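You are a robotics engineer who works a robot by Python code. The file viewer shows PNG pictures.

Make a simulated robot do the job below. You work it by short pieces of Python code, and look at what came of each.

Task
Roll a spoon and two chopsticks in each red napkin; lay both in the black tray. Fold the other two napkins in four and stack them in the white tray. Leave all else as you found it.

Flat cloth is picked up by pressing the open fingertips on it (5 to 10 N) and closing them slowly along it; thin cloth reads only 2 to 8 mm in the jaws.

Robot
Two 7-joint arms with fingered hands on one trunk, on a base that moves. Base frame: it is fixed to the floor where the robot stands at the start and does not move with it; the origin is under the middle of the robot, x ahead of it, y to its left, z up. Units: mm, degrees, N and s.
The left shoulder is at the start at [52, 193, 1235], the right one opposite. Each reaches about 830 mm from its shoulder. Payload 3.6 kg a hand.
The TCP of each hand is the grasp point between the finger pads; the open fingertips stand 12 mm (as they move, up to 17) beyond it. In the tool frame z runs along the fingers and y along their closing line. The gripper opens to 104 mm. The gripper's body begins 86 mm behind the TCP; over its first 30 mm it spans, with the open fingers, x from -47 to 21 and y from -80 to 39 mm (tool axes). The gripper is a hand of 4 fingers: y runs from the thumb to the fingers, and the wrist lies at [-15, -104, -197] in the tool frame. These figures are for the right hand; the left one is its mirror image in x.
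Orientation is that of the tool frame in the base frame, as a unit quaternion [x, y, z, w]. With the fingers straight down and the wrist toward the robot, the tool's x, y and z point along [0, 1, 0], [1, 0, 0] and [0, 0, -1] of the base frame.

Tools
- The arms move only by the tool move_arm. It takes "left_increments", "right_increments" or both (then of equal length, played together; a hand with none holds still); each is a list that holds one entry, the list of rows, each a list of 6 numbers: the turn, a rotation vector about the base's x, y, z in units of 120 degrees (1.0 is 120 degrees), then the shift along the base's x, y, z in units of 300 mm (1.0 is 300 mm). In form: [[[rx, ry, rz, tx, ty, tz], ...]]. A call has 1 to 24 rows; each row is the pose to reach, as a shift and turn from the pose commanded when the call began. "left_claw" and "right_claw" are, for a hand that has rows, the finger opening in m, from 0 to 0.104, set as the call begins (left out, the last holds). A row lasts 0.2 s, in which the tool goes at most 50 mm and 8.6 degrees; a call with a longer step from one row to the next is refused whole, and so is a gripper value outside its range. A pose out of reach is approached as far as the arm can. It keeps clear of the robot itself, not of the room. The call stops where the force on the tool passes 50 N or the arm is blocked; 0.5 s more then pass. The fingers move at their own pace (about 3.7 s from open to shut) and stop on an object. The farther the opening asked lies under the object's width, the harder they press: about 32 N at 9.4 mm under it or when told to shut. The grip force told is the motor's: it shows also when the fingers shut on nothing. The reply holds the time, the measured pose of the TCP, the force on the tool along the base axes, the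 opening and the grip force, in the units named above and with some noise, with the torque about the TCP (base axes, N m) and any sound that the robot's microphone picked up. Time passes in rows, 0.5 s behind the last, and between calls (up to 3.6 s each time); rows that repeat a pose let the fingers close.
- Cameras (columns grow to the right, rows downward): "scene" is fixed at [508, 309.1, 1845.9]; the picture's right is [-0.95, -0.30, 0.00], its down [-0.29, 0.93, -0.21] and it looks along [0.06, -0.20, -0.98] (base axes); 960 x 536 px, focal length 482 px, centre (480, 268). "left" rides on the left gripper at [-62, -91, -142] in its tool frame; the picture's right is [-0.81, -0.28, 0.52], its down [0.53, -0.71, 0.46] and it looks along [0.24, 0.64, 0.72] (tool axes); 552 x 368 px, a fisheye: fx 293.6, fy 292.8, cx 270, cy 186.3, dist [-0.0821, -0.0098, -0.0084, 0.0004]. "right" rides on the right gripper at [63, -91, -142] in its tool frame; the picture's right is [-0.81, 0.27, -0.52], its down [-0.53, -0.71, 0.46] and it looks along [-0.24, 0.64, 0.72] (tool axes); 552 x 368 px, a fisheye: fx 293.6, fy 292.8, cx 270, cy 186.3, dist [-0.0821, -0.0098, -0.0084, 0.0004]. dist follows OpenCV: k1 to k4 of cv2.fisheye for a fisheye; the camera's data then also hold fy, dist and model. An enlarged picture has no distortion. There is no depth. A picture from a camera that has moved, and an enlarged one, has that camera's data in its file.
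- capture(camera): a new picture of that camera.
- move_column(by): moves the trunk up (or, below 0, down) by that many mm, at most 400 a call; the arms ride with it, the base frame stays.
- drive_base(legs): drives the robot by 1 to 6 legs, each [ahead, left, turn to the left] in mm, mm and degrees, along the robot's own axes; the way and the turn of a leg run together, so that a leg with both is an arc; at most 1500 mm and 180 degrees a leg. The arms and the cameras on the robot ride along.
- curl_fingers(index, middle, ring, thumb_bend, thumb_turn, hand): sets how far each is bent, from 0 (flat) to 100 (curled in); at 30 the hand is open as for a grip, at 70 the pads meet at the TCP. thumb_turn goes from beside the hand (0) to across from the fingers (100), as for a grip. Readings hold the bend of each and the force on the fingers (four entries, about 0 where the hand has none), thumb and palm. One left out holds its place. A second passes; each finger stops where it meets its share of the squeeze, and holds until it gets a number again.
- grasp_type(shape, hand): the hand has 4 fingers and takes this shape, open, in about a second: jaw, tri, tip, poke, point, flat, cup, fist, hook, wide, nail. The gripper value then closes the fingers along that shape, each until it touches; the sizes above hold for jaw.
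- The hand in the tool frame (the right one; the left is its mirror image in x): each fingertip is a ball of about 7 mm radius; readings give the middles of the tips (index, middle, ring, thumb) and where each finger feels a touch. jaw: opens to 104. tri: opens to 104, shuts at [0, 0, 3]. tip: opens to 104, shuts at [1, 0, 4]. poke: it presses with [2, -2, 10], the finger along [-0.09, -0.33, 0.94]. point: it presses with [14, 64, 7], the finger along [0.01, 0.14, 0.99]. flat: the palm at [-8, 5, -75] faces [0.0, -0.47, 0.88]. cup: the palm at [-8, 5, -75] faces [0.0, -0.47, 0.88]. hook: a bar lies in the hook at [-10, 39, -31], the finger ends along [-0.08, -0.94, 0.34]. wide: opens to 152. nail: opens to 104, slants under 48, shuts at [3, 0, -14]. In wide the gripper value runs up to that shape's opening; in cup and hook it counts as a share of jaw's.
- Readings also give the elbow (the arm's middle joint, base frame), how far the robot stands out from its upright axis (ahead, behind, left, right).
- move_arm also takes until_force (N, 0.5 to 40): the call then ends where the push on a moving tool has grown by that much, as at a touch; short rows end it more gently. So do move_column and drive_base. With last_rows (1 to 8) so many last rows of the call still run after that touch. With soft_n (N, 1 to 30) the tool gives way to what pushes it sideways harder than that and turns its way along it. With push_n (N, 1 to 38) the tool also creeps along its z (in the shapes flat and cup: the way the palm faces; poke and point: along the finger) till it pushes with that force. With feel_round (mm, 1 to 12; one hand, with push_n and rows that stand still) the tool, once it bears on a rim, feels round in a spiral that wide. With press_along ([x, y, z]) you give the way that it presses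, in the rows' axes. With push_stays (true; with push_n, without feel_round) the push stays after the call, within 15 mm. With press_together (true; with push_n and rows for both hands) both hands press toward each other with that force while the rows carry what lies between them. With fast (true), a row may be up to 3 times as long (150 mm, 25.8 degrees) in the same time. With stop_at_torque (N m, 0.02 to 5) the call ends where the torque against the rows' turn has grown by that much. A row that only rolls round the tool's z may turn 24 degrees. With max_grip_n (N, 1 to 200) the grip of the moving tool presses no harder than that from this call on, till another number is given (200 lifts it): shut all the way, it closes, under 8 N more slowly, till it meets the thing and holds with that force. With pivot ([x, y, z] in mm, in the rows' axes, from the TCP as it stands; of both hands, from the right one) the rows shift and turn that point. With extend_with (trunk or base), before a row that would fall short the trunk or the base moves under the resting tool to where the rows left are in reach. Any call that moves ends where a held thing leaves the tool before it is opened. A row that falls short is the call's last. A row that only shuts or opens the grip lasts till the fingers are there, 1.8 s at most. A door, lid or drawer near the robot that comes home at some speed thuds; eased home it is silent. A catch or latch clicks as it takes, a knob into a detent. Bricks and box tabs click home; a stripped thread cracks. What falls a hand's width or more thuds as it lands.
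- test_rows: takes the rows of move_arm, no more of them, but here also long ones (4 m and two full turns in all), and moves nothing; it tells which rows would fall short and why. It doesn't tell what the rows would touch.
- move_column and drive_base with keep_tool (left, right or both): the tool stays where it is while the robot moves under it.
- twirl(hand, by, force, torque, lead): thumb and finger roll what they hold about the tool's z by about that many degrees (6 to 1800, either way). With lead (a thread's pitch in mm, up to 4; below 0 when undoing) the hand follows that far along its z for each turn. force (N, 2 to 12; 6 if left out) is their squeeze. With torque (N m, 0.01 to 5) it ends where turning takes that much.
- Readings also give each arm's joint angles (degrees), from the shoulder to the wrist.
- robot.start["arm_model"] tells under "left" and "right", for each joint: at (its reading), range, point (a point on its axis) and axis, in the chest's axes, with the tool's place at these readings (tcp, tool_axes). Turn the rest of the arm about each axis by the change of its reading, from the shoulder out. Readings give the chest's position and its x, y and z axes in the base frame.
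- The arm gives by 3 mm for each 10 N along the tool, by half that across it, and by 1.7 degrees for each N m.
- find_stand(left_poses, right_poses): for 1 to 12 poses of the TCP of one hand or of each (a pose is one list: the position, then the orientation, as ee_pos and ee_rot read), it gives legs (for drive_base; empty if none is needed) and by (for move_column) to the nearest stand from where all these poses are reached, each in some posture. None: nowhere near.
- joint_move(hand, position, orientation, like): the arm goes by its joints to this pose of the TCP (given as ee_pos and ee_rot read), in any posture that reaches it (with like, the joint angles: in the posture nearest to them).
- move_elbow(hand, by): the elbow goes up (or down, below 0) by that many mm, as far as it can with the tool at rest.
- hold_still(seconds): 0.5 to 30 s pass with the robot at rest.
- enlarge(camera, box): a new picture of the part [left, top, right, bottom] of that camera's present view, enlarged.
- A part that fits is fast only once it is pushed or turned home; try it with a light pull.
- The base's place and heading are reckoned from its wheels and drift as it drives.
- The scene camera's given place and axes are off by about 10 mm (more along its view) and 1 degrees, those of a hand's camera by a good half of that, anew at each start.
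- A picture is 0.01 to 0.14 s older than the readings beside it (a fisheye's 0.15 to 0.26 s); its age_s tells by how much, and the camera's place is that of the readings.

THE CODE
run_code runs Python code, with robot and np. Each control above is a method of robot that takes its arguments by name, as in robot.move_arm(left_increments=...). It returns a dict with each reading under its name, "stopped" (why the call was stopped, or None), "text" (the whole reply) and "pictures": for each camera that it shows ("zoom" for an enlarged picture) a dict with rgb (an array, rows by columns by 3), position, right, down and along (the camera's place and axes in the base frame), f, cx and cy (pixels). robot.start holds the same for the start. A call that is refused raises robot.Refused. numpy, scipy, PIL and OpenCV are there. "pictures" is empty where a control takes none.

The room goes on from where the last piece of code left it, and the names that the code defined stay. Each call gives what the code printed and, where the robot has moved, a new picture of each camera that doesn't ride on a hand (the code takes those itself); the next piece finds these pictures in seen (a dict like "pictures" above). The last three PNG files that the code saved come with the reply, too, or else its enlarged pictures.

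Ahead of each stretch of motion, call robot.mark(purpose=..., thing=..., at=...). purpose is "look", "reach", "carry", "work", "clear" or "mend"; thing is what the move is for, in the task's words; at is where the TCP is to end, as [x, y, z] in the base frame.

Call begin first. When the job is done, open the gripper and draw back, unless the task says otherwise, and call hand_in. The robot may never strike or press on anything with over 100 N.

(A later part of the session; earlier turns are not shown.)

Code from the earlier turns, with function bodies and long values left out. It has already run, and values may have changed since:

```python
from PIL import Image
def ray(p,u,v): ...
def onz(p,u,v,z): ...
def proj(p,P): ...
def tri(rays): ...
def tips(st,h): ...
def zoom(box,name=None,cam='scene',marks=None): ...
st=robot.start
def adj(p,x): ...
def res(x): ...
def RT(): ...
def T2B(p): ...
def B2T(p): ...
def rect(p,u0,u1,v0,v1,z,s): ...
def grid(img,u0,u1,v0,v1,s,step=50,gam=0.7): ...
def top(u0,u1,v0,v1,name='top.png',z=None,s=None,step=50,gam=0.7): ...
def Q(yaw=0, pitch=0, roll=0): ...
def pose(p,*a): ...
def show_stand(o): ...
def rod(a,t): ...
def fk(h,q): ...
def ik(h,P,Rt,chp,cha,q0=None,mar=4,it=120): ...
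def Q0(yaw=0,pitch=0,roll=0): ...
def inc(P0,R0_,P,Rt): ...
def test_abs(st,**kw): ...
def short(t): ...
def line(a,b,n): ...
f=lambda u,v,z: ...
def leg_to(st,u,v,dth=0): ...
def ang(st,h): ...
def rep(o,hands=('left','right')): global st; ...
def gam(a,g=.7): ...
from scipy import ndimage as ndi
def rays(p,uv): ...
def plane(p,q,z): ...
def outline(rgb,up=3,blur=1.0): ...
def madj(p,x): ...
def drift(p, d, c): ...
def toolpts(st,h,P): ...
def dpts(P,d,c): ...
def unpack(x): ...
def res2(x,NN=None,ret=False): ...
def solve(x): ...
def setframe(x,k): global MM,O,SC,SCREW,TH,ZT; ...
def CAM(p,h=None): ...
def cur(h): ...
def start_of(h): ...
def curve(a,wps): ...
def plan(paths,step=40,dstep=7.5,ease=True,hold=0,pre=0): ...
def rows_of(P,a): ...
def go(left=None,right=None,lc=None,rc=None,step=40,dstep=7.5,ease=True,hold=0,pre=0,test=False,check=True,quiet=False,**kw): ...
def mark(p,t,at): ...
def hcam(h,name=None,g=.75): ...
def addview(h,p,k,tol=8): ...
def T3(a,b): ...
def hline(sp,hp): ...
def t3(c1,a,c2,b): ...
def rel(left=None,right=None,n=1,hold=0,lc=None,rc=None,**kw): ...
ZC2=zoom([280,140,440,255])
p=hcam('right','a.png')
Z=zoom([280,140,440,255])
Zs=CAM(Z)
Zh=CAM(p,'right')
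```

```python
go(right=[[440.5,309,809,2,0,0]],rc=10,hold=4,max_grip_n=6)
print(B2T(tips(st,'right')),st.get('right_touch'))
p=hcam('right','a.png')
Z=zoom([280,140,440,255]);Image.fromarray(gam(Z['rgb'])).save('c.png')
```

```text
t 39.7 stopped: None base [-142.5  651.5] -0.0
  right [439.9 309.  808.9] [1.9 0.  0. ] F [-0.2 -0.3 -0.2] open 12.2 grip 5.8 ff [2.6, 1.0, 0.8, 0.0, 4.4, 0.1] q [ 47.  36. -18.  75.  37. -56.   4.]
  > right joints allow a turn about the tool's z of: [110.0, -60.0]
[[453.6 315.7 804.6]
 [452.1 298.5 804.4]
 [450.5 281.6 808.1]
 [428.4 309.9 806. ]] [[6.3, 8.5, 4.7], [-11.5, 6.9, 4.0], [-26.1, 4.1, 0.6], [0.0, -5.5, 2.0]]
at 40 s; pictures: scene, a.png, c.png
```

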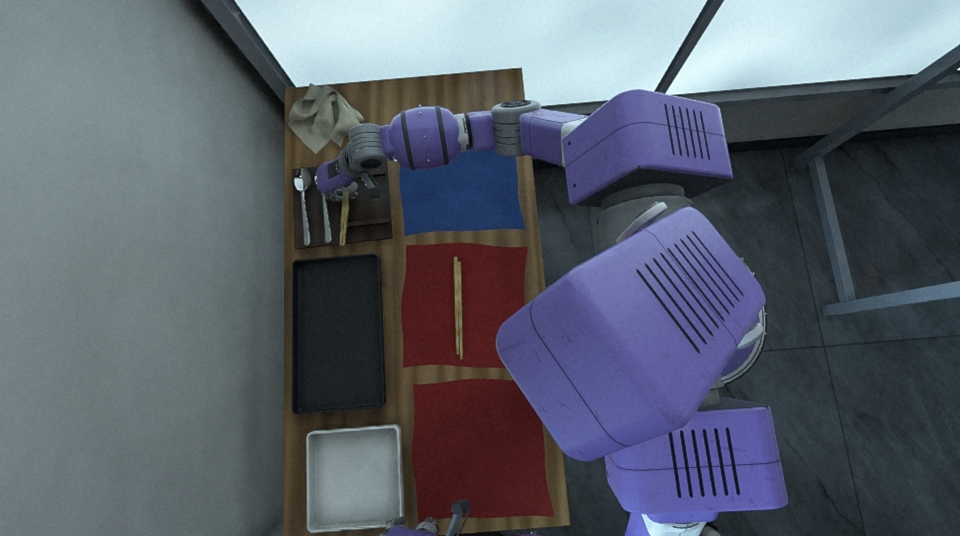

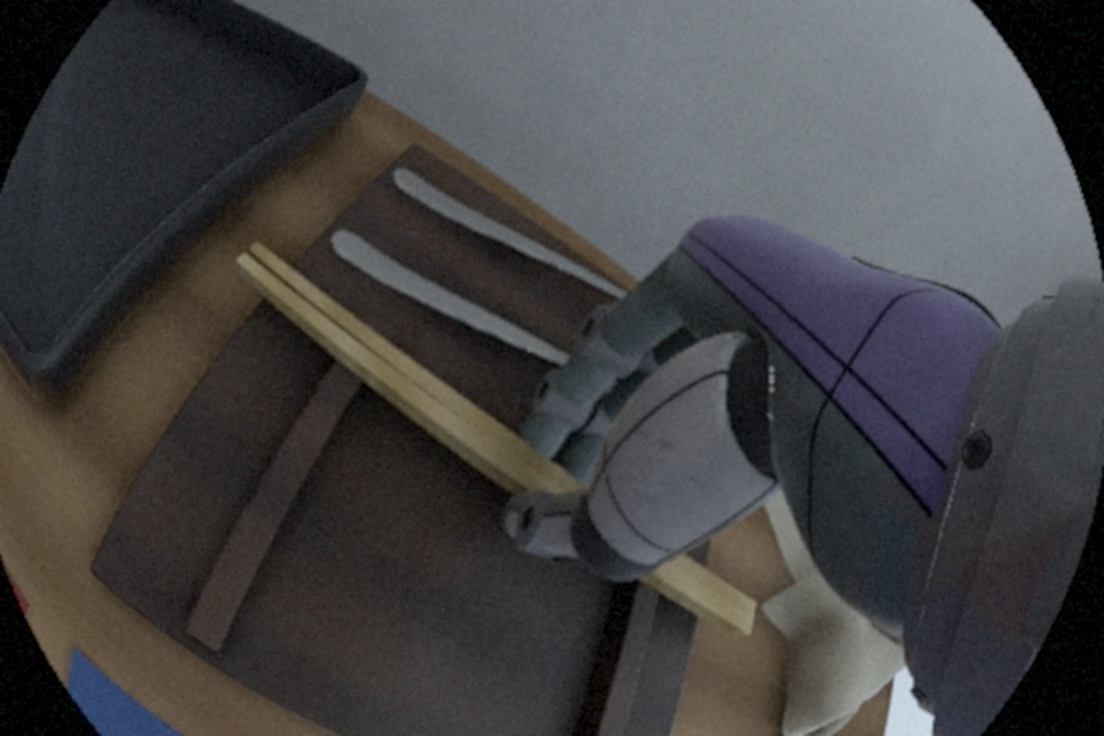

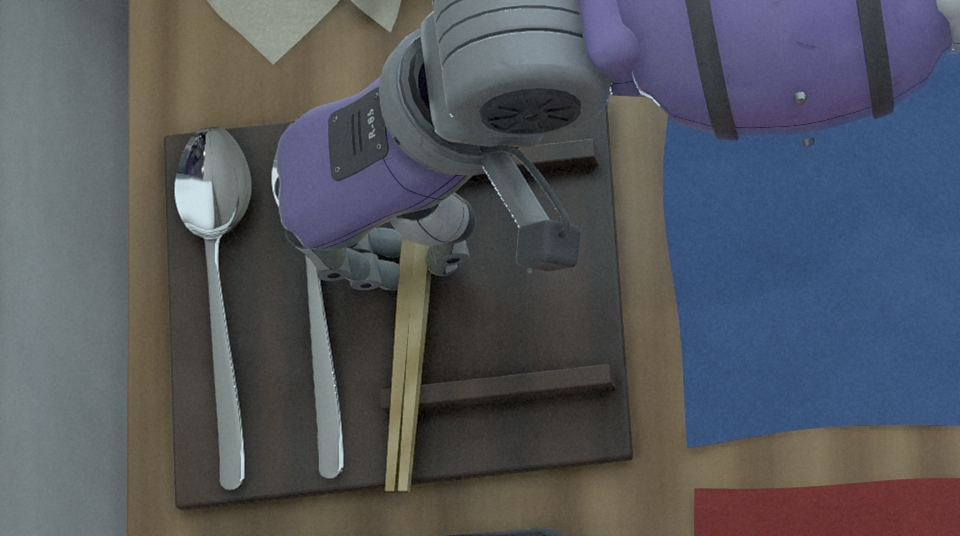

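```python
Zs=CAM(Z);A=B2T(onz(Zs,416,245,805));B=B2T(onz(Zs,398,490,804));yw=np.degrees(np.arctan2(A[0]-B[0],B[1]-A[1]));print(A,B,yw)
y2=1.9-yw
mark('carry','chopsticks',[193,883,793.5])
go(right=[[436,312,835,2,0,0],[330,500,862,4,0,0],[205,850,835,y2,0,0],[193,883,802,y2,0,0]],step=35)
p=hcam('right','a.png')
im,s=top(20,340,730,1050,'b.png',z=798,s=2.5,step=20)
```

```text
[440.7 301.  805. ] [452.8 426.6 804. ] -5.494524512111689
t 44.5 stopped: None base [-142.5  651.5] -0.0
  right [192.4 883.5 801.6] [ 7.3 -0.4  0.1] F [-0.2 -0.3  0.3] open 10.8 grip 0.0 ff [2.2, 1.3, 0.0, 0.0, 3.6, 0.0] q [ 55. -15. -86.  81.  -5. -91.  80.]
  > right joints allow a turn about the tool's z of: [10.0, -140.0]
at 45 s; pictures: scene, a.png, b.png
```

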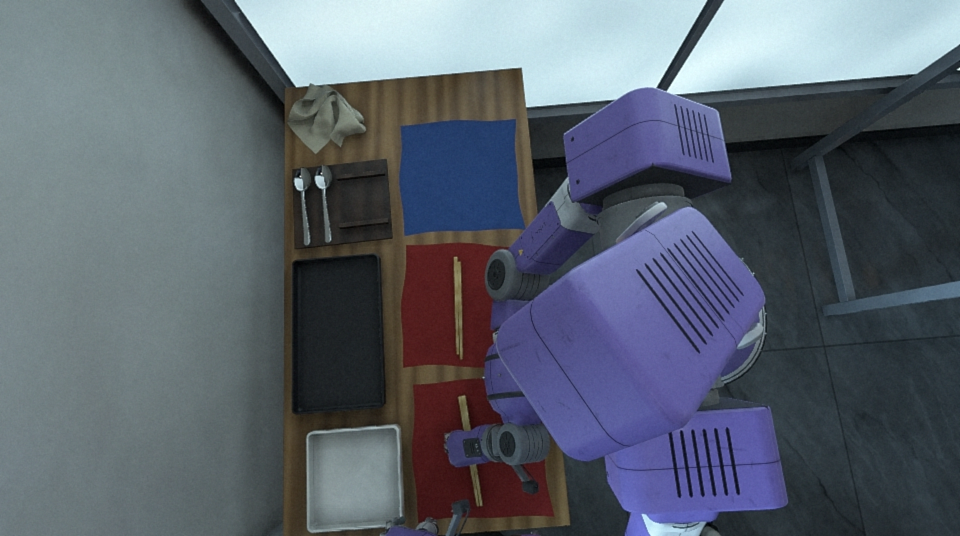

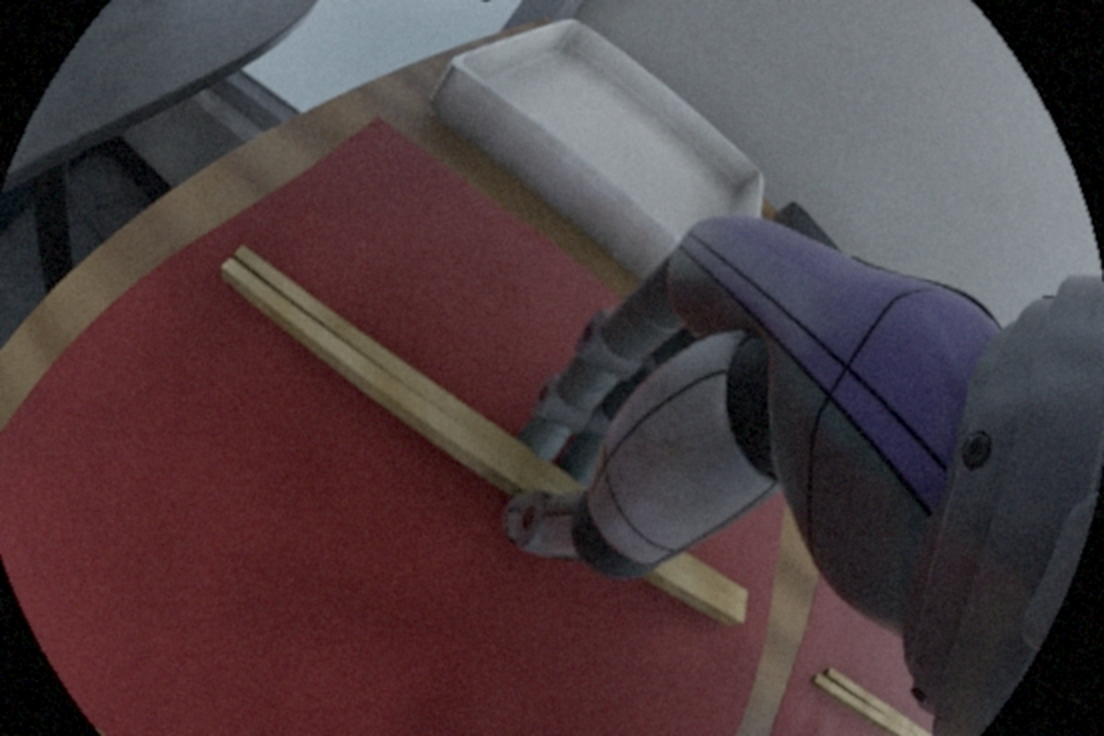

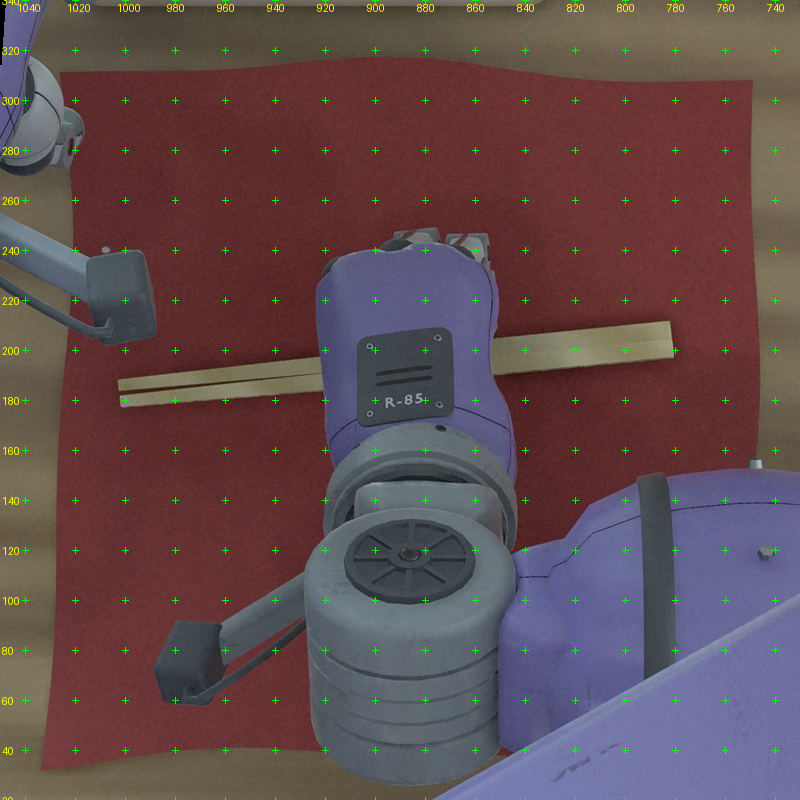

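```python
go(right=[[193,882,793.6,1.3,0,0]],step=4,dstep=2.5,until_force=3)
mark('clear','chopsticks',[193,882,820])
go(right=[cur('right')],rc=24,hold=2)
im,s=top(20,340,730,1050,'b.png',z=785,s=2.5,step=20)
```

```text
t 46.0 stopped: None base [-142.5  651.5] -0.0
  right [192.6 881.9 793.1] [ 1.  -0.1  0.2] F [-0.6 -0.4 -0.2] open 8.6 grip 0.2 ff [2.2, 1.6, 0.1, 0.0, 3.7, 0.0] q [ 53. -17. -85.  77.  -7. -92.  84.]
  > right joints allow a turn about the tool's z of: [10.0, -140.0]
t 47.0 stopped: None base [-142.5  651.5] -0.0
  right [192.6 881.7 793. ] [ 1.  -0.2  0.1] F [-0.1 -0.5 -0.2] open 24.1 grip 0.0 ff [0.0, 0.0, 0.1, 0.0, 0.0, 0.1] q [ 53. -17. -85.  77.  -7. -92.  84.]
  > right joints allow a turn about the tool's z of: [10.0, -140.0]
at 47 s; pictures: scene, b.png
```

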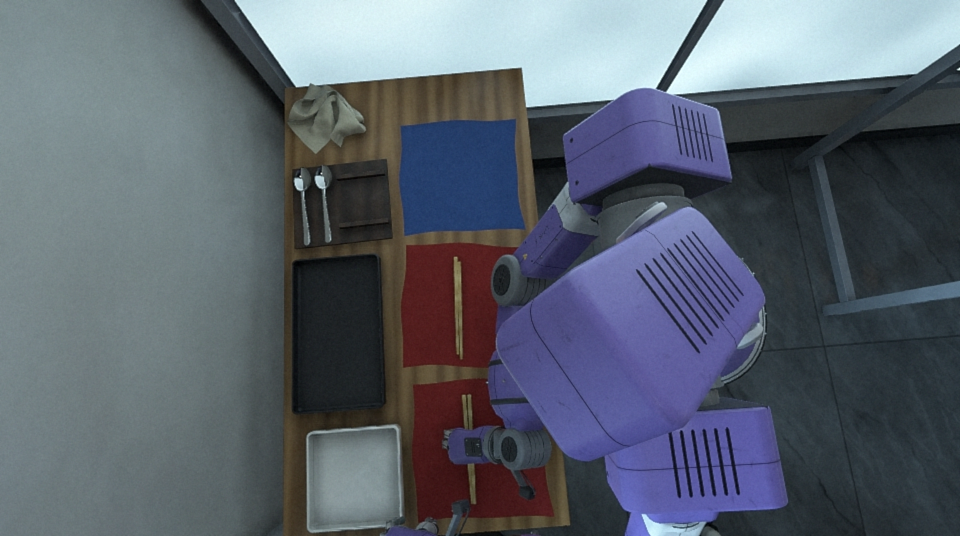

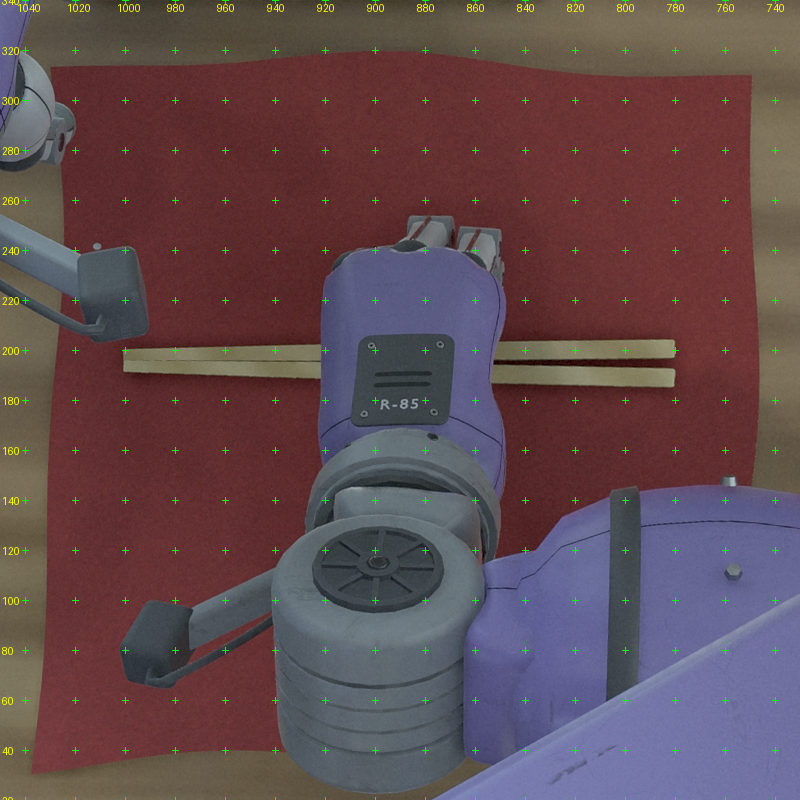

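```python
mark('reach','spoon',[493.5,324,804.3])
go(right=[[193,878,818,1,0,0],[290,640,865,1.5,0,-2],[470,345,850,1.6,0,-6],[493.7,324,820,1.6,0,-6],[493.7,324,804.5,1.6,0,-6]],rc=26,step=42,hold=1)
print(B2T(tips(st,'right')))
p=hcam('right','a.png')
Z=zoom([280,140,440,255]);Image.fromarray(gam(Z['rgb'])).save('c.png')
```

```text
t 51.2 stopped: None base [-142.5  651.5] -0.0
  right [493.7 323.  804.2] [ 1.4 -0.3 -6.1] F [-0.5  0.2 -0.1] open 25.6 grip 0.0 ff [0.0, 0.0, 0.0, 0.1, 0.0, 0.0] q [ 74.  41. -67.  60.  46. -41.  26.]
  > right joints allow a turn about the tool's z of: [80.0, -40.0]
[[513.1 329.2 799.7]
 [514.  311.6 801.9]
 [515.8 297.  805.5]
 [472.8 322.2 801. ]]
at 51 s; pictures: scene, a.png, c.png
```

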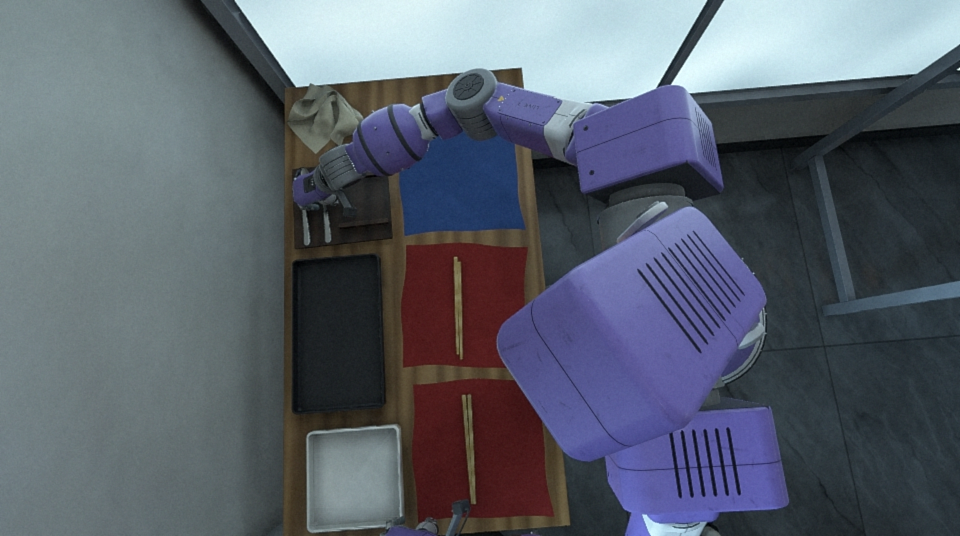

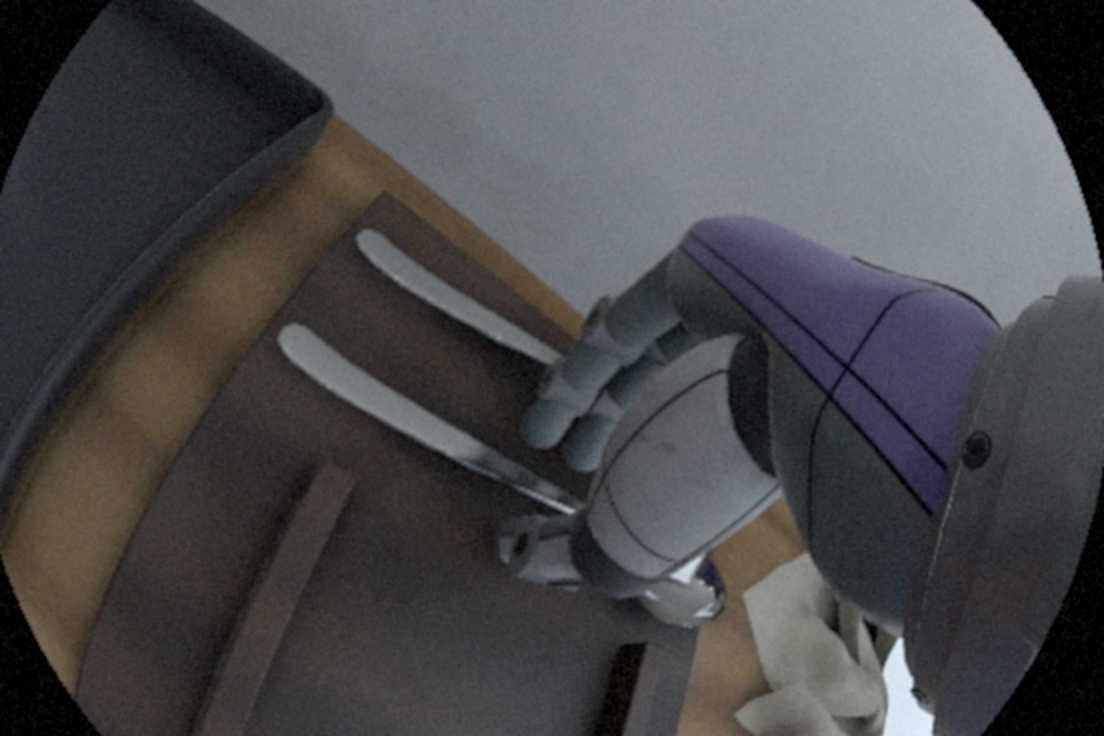

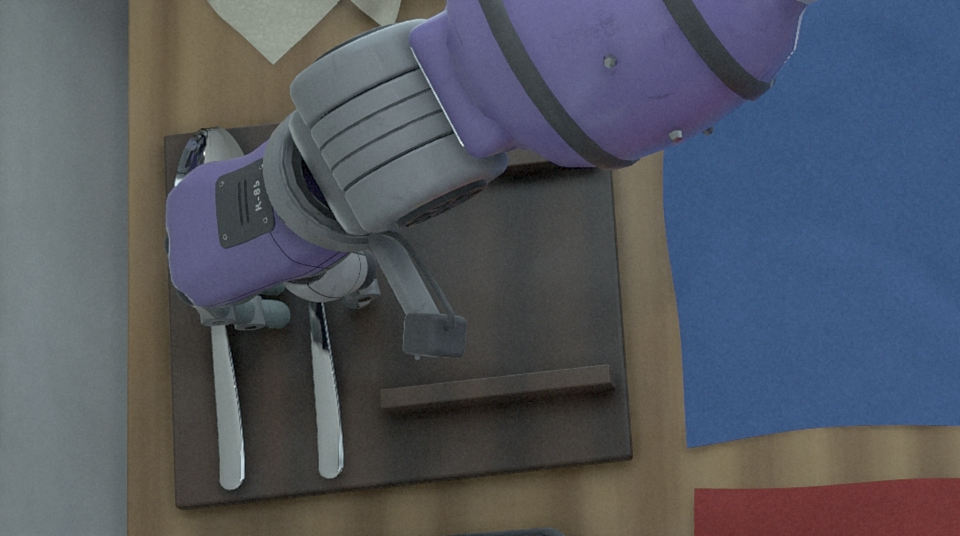

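```python
Zs=CAM(Z);Zh=CAM(p,'right');k=.5
print('index',t3(Zs,(277,315),Zh,(541/2-.25,427/2-.25)))
print(hline([(311,235),(314,290),(320,350),(327,410),(331,470)],[(298,345),(400,413),(460,447),(520,477),(570,506)]))
```

```text
index (array([513.3, 329.3, 799.1]), [0.3, 0.3])
[[492.1 407.  785.1]
 [493.7 369.2 787. ]
 [495.  347.9 789.5]
 [494.7 327.9 795.7]
 [495.5 307.9 797.1]]
at 51 s; pictures: none, as the robot has not moved
```

```python
Zh_=zoom([130,140,310,290],cam='right');Image.fromarray(gam(Zh_['rgb'])).resize((1104,1104),Image.LANCZOS).save('a.png')
Zh=CAM(Zh_,'right');Zs0=CAM(ZC2)
# strips along the handle: bright-band middle as seen by each camera, on the plane z=795
def band(c,vs,zz=795):
    out=[]
    for v in vs:
        us=np.arange(480,508,.1);acc=0
        for dv in (-1.5,-.75,0,.75,1.5):
            q=proj(c,T2B(np.c_[us,np.full(len(us),v+dv),np.full(len(us),zz)]))
            acc=acc+ndi.map_coordinates(c['rgb'][...,1].astype(float),[q[:,1],q[:,0]],order=1)/5
        bg=np.percentile(acc,15);m=acc>bg+.35*(np.percentile(acc,85)-bg);lab,n=ndi.label(m)
        j=np.argmax(np.bincount(lab)[1:])+1;w=us[lab==j];out.append((w[0],w[-1]))
    return np.array(out)
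vs=np.arange(405,305,-8.)
bs=band(Zs0,vs);bh=band(Zh,vs)
cs=B2T(Zs0['position']);ch=B2T(Zh['position'])
for v,a,b in zip(vs,bs,bh):
    ks=(493-cs[0])/(cs[2]-795);kh=(493-ch[0])/(ch[2]-795);dz=(b.mean()-a.mean())/(kh-ks)
    print(v,a,b,'z',round(795+dz,1),'far edge z',round(795+(b[1]-a[1])/(kh-ks),1))
```

```text
405.0 [482.4 494.9] [481.1 492.3] z 788.9 far edge z 786.8
397.0 [482.7 495.2] [481.  492.1] z 787.4 far edge z 785.2
389.0 [483.2 495.3] [481.1 492.3] z 787.0 far edge z 785.5
381.0 [483.9 495.9] [482.4 492.9] z 787.9 far edge z 785.5
373.0 [484.7 496.2] [482.9 493.7] z 788.2 far edge z 787.1
365.0 [485.7 496.7] [484.4 494.6] z 789.6 far edge z 788.4
357.0 [486.8 497.2] [485.7 495.5] z 790.6 far edge z 789.6
349.0 [487.9 497.6] [487.  496.4] z 791.7 far edge z 791.2
341.0 [488.9 498. ] [490.5 497.5] z 796.7 far edge z 793.4
333.0 [490.  498.3] [492.3 498.1] z 798.3 far edge z 794.4
325.0 [491.  498.8] [493.4 499.2] z 799.4 far edge z 796.3
317.0 [492.  499.1] [494.9 499.6] z 800.4 far edge z 796.6
309.0 [493.  499.5] [493.7 500.6] z 797.8 far edge z 798.5
at 51 s; pictures: a.png
```

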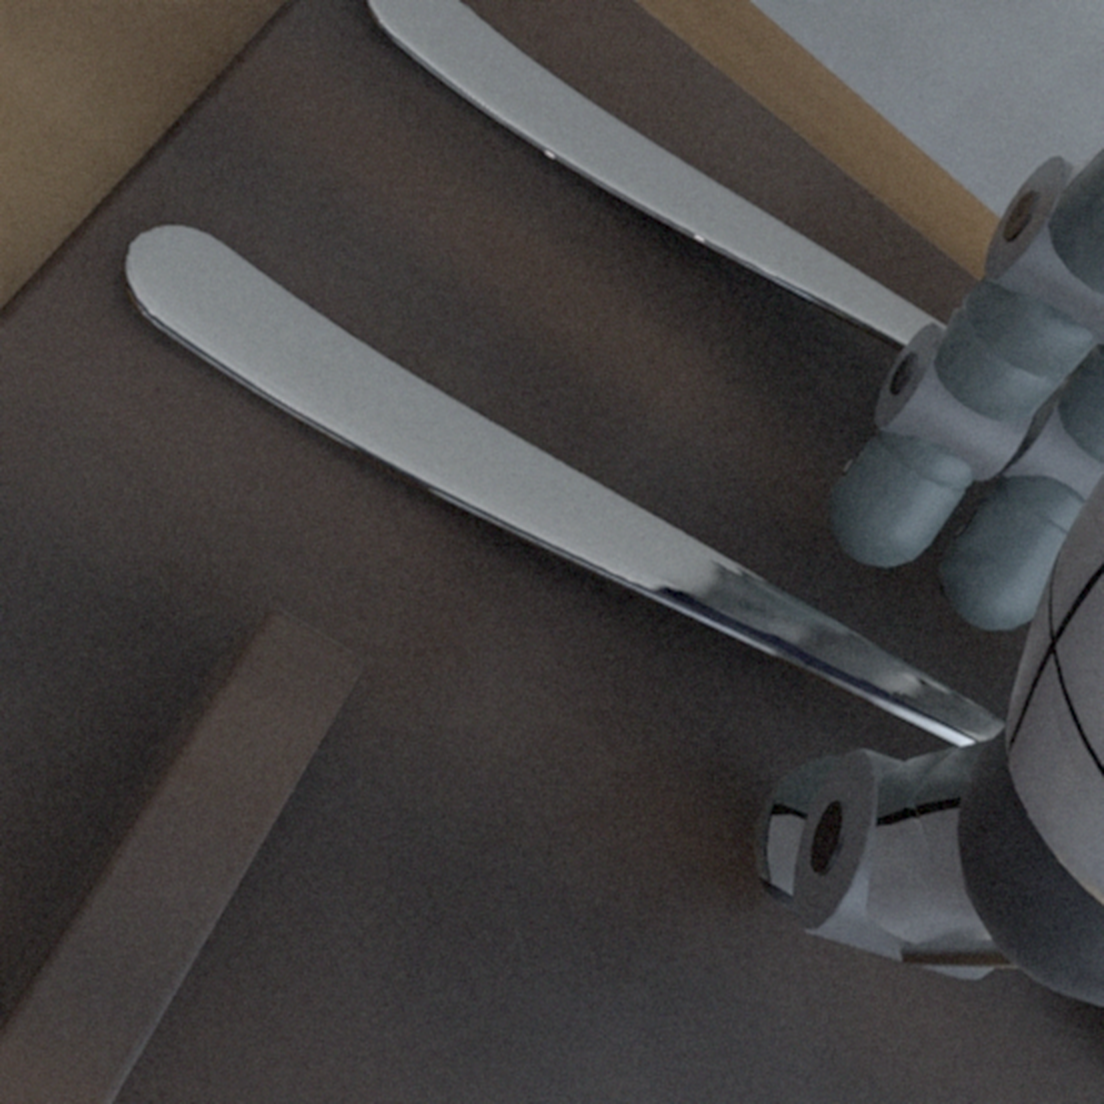

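```python
go(right=[[494,324,802.3,1.6,0,-6]],rc=3,hold=4,max_grip_n=9)
print(B2T(tips(st,'right')),st.get('right_touch'))
p=hcam('right','a.png')
Z=zoom([280,140,440,255]);Image.fromarray(gam(Z['rgb'])).save('c.png')
```

```text
t 52.6 stopped: None base [-142.5  651.5] -0.0
  right [493.7 323.5 801.6] [ 1.5 -0.3 -6.1] F [-0.1  0.   0. ] open 6.1 grip 8.8 ff [0.0, 0.0, 0.4, 0.0, 0.0, 0.0] q [ 74.  41. -67.  60.  46. -40.  26.]
  > right joints allow a turn about the tool's z of: [80.0, -10.0]
[[500.6 328.  797.9]
 [503.2 312.1 800.3]
 [499.5 295.9 804.1]
 [490.2 323.6 800.8]] [None, None, [-28.1, -0.2, -4.8], None]
at 53 s; pictures: scene, a.png, c.png
```

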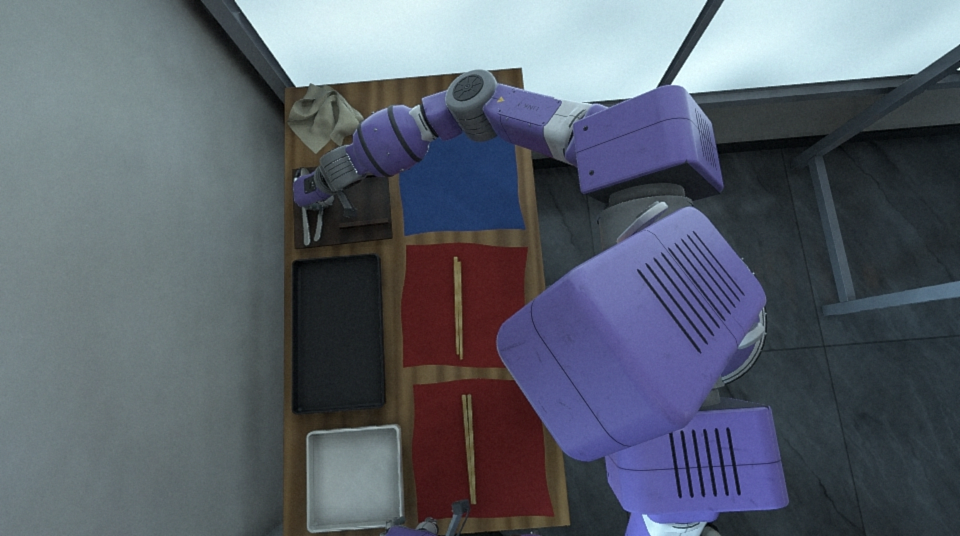

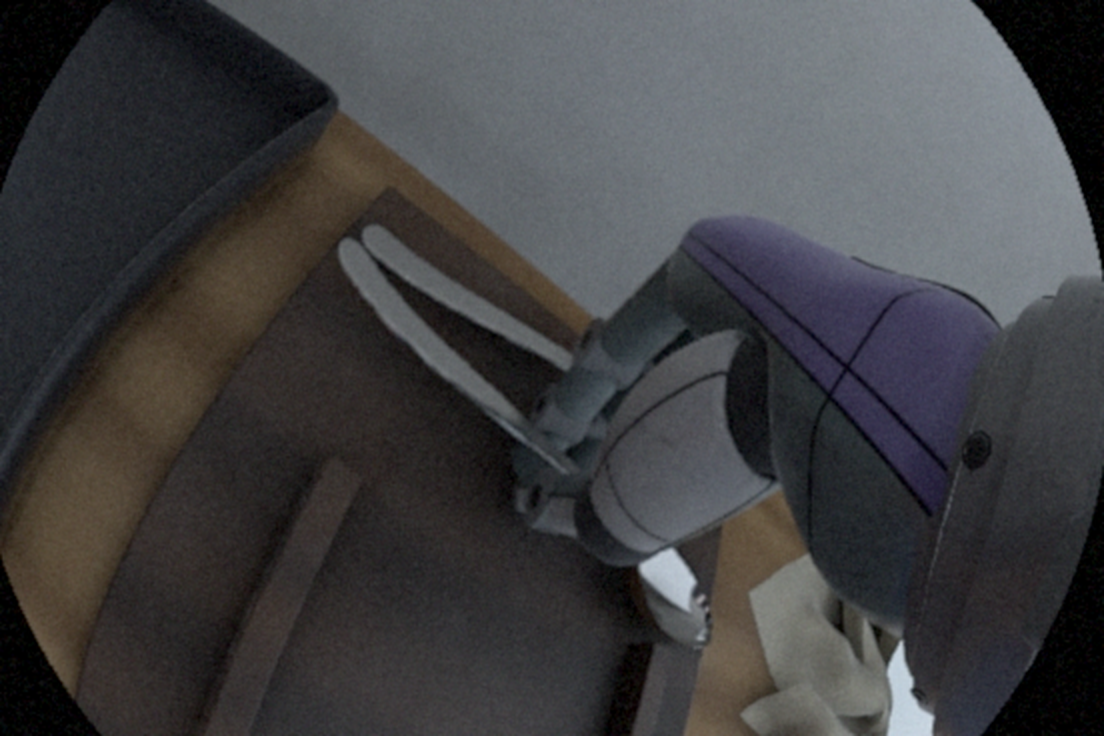

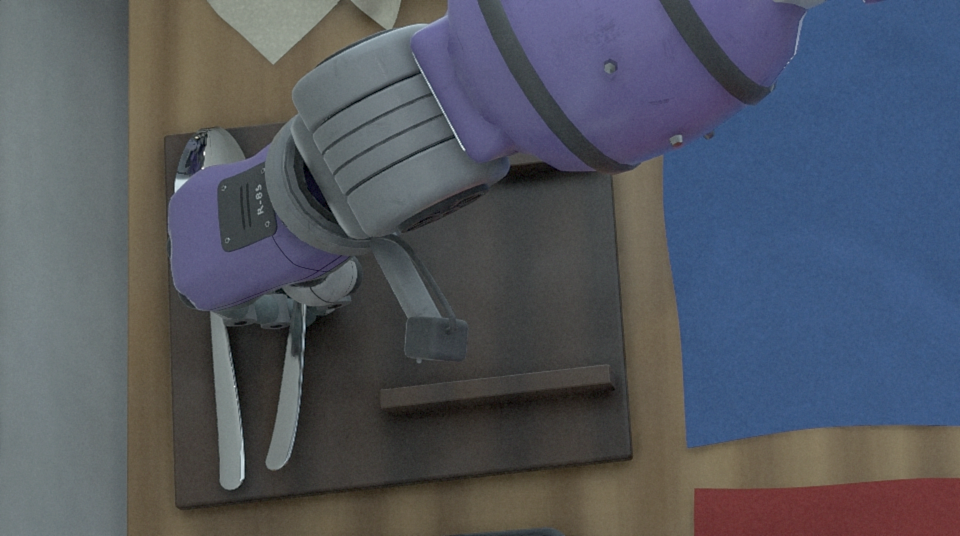

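```python
mark('mend','spoon',[494,324,806])
go(right=[[494,324,801,1.6,0,-6]],rc=24,hold=3)
p=hcam('right','a.png')
Z=zoom([280,140,440,255]);Image.fromarray(gam(Z['rgb'])).save('c.png')
print(B2T(tips(st,'right')),st.get('right_touch'))
```

```text
t 53.9 stopped: None base [-142.5  651.5] -0.0
  right [493.7 323.6 800.7] [ 1.5 -0.3 -6.1] F [-0.4  0.1  0. ] open 23.0 grip 0.1 ff [0.1, 0.1, 0.0, 0.0, 0.0, 0.1] q [ 74.  41. -67.  60.  46. -40.  26.]
  > right joints allow a turn about the tool's z of: [80.0, -10.0]
[[511.1 329.1 797.3]
 [513.4 313.1 797.8]
 [513.1 295.6 803.8]
 [475.  322.8 798. ]] None
at 54 s; pictures: scene, a.png, c.png
```

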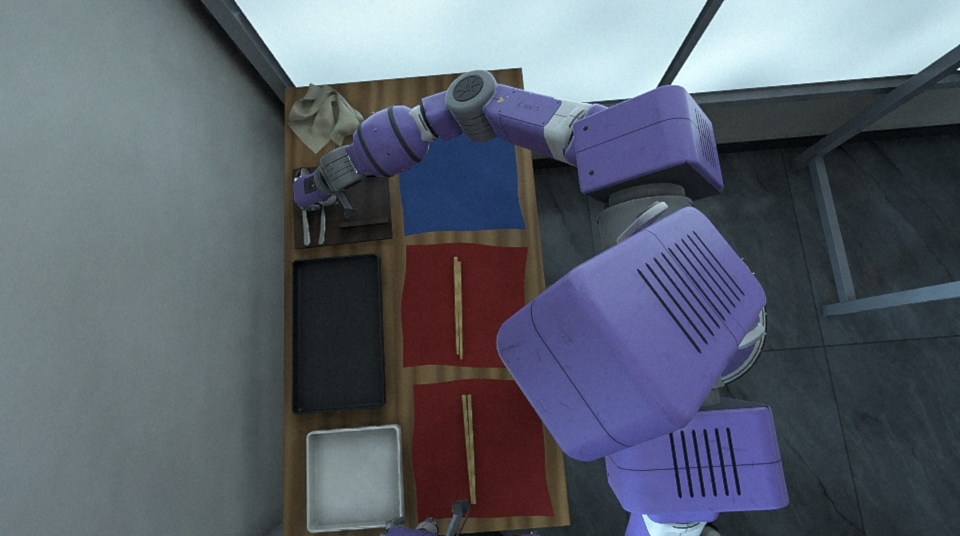

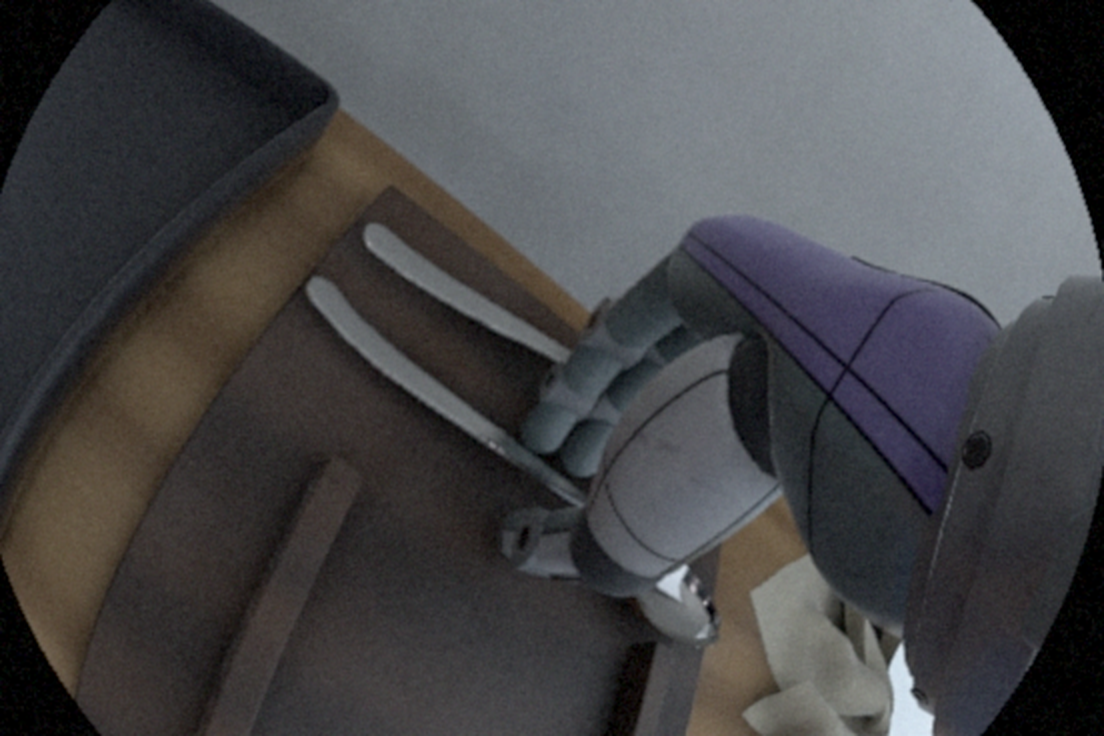

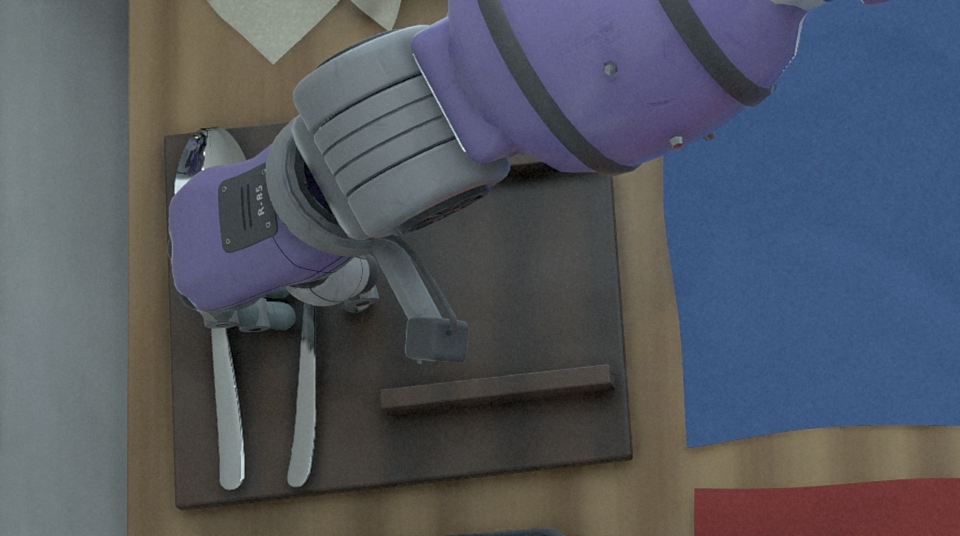

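```python
go(right=[[497,324,805.8,-2,0,-6]],step=3,dstep=2)
Zh_=zoom([130,110,380,340],cam='right');Image.fromarray(gam(Zh_['rgb'])).resize((1104,1104),Image.LANCZOS).save('a.png')
im,s=top(440,580,200,440,'b.png',z=800,s=4,step=10)
print(B2T(tips(st,'right')),st.get('right_touch'))
```

```text
t 54.8 stopped: None base [-142.5  651.5] -0.0
  right [496.6 324.  805.8] [-2.1 -0.4 -6.1] F [-0.3 -0.1  0. ] open 25.6 grip 0.1 ff [0.0, 0.1, 0.1, 0.0, 0.0, 0.0] q [ 74.  40. -66.  60.  42. -43.  31.]
  > right joints allow a turn about the tool's z of: [70.0, -20.0]
[[515.6 329.4 802.1]
 [515.6 312.3 802.9]
 [515.6 295.1 809.4]
 [476.  325.1 802.9]] None
at 55 s; pictures: scene, a.png, b.png
```

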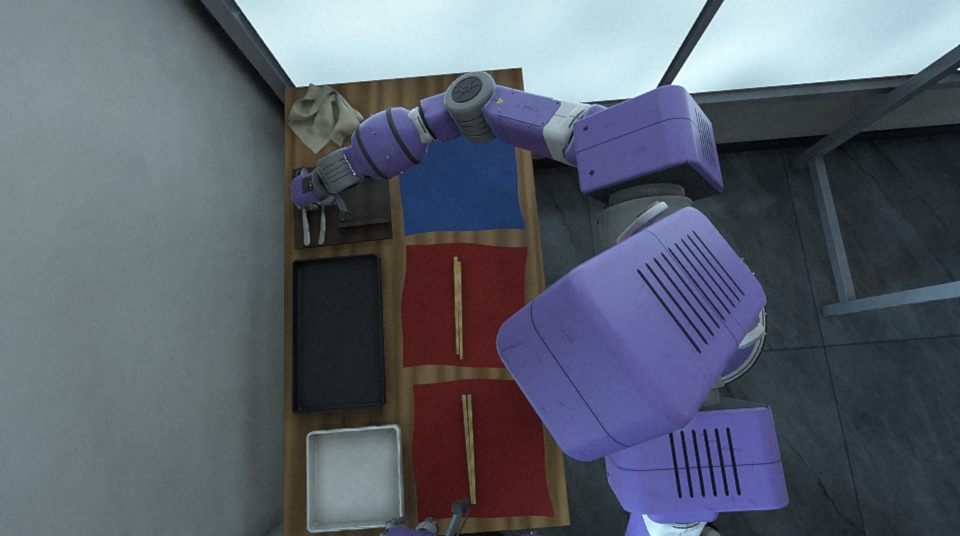

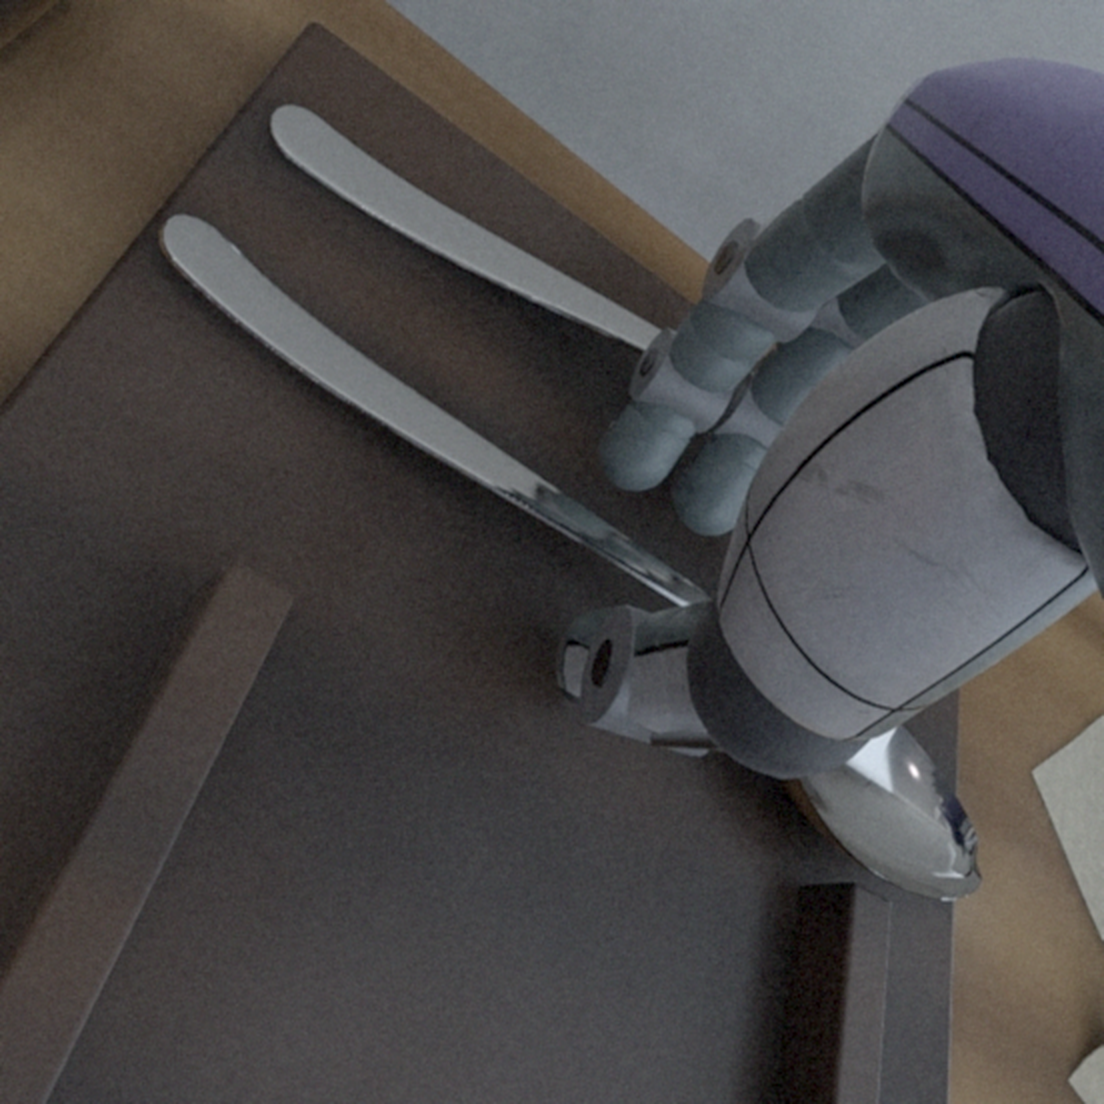

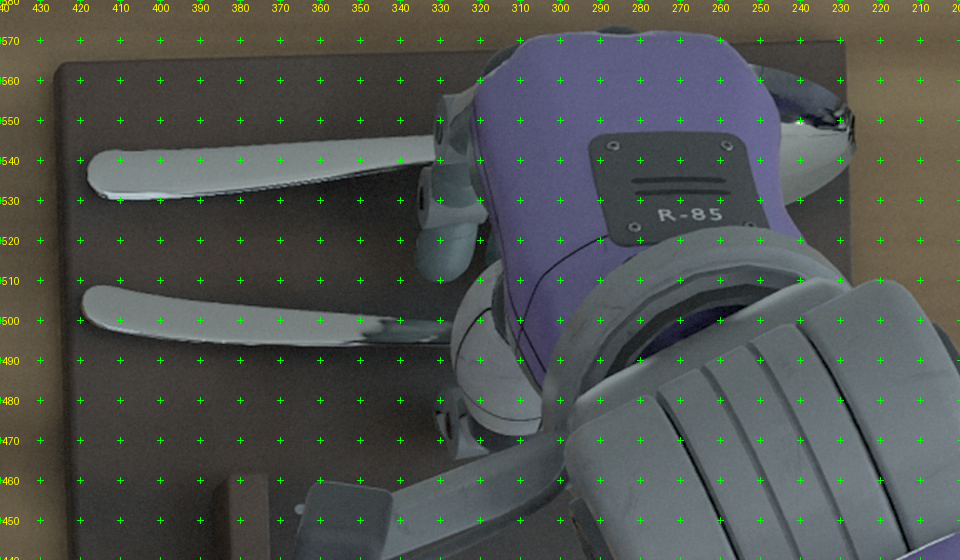

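```python
go(right=[[497,324,805.8,-3.5,0,-6]],rc=3,hold=4,max_grip_n=7)
print(B2T(tips(st,'right')),st.get('right_touch'))
Zh_=zoom([130,90,400,340],cam='right');Image.fromarray(gam(Zh_['rgb'])).resize((1104,1104),Image.LANCZOS).save('a.png')
im,s=top(440,580,200,440,'b.png',z=800,s=4,step=10)
```

```text
t 56.3 stopped: None base [-142.5  651.5] -0.0
  right [496.6 324.  806. ] [-3.5 -0.4 -6. ] F [-0.7 -0.1  0.9] open 5.8 grip 7.3 ff [2.2, 1.4, 0.3, 0.0, 3.8, 0.0] q [ 74.  40. -66.  60.  41. -44.  33.]
  > right joints allow a turn about the tool's z of: [70.0, -20.0]
[[508.8 328.3 801.1]
 [504.2 312.7 803.3]
 [500.8 297.  809.5]
 [489.9 324.3 804. ]] [[5.8, 5.5, 5.5], [-10.3, 4.2, 5.2], None, [0.0, -1.4, 4.2]]
at 56 s; pictures: scene, a.png, b.png
```

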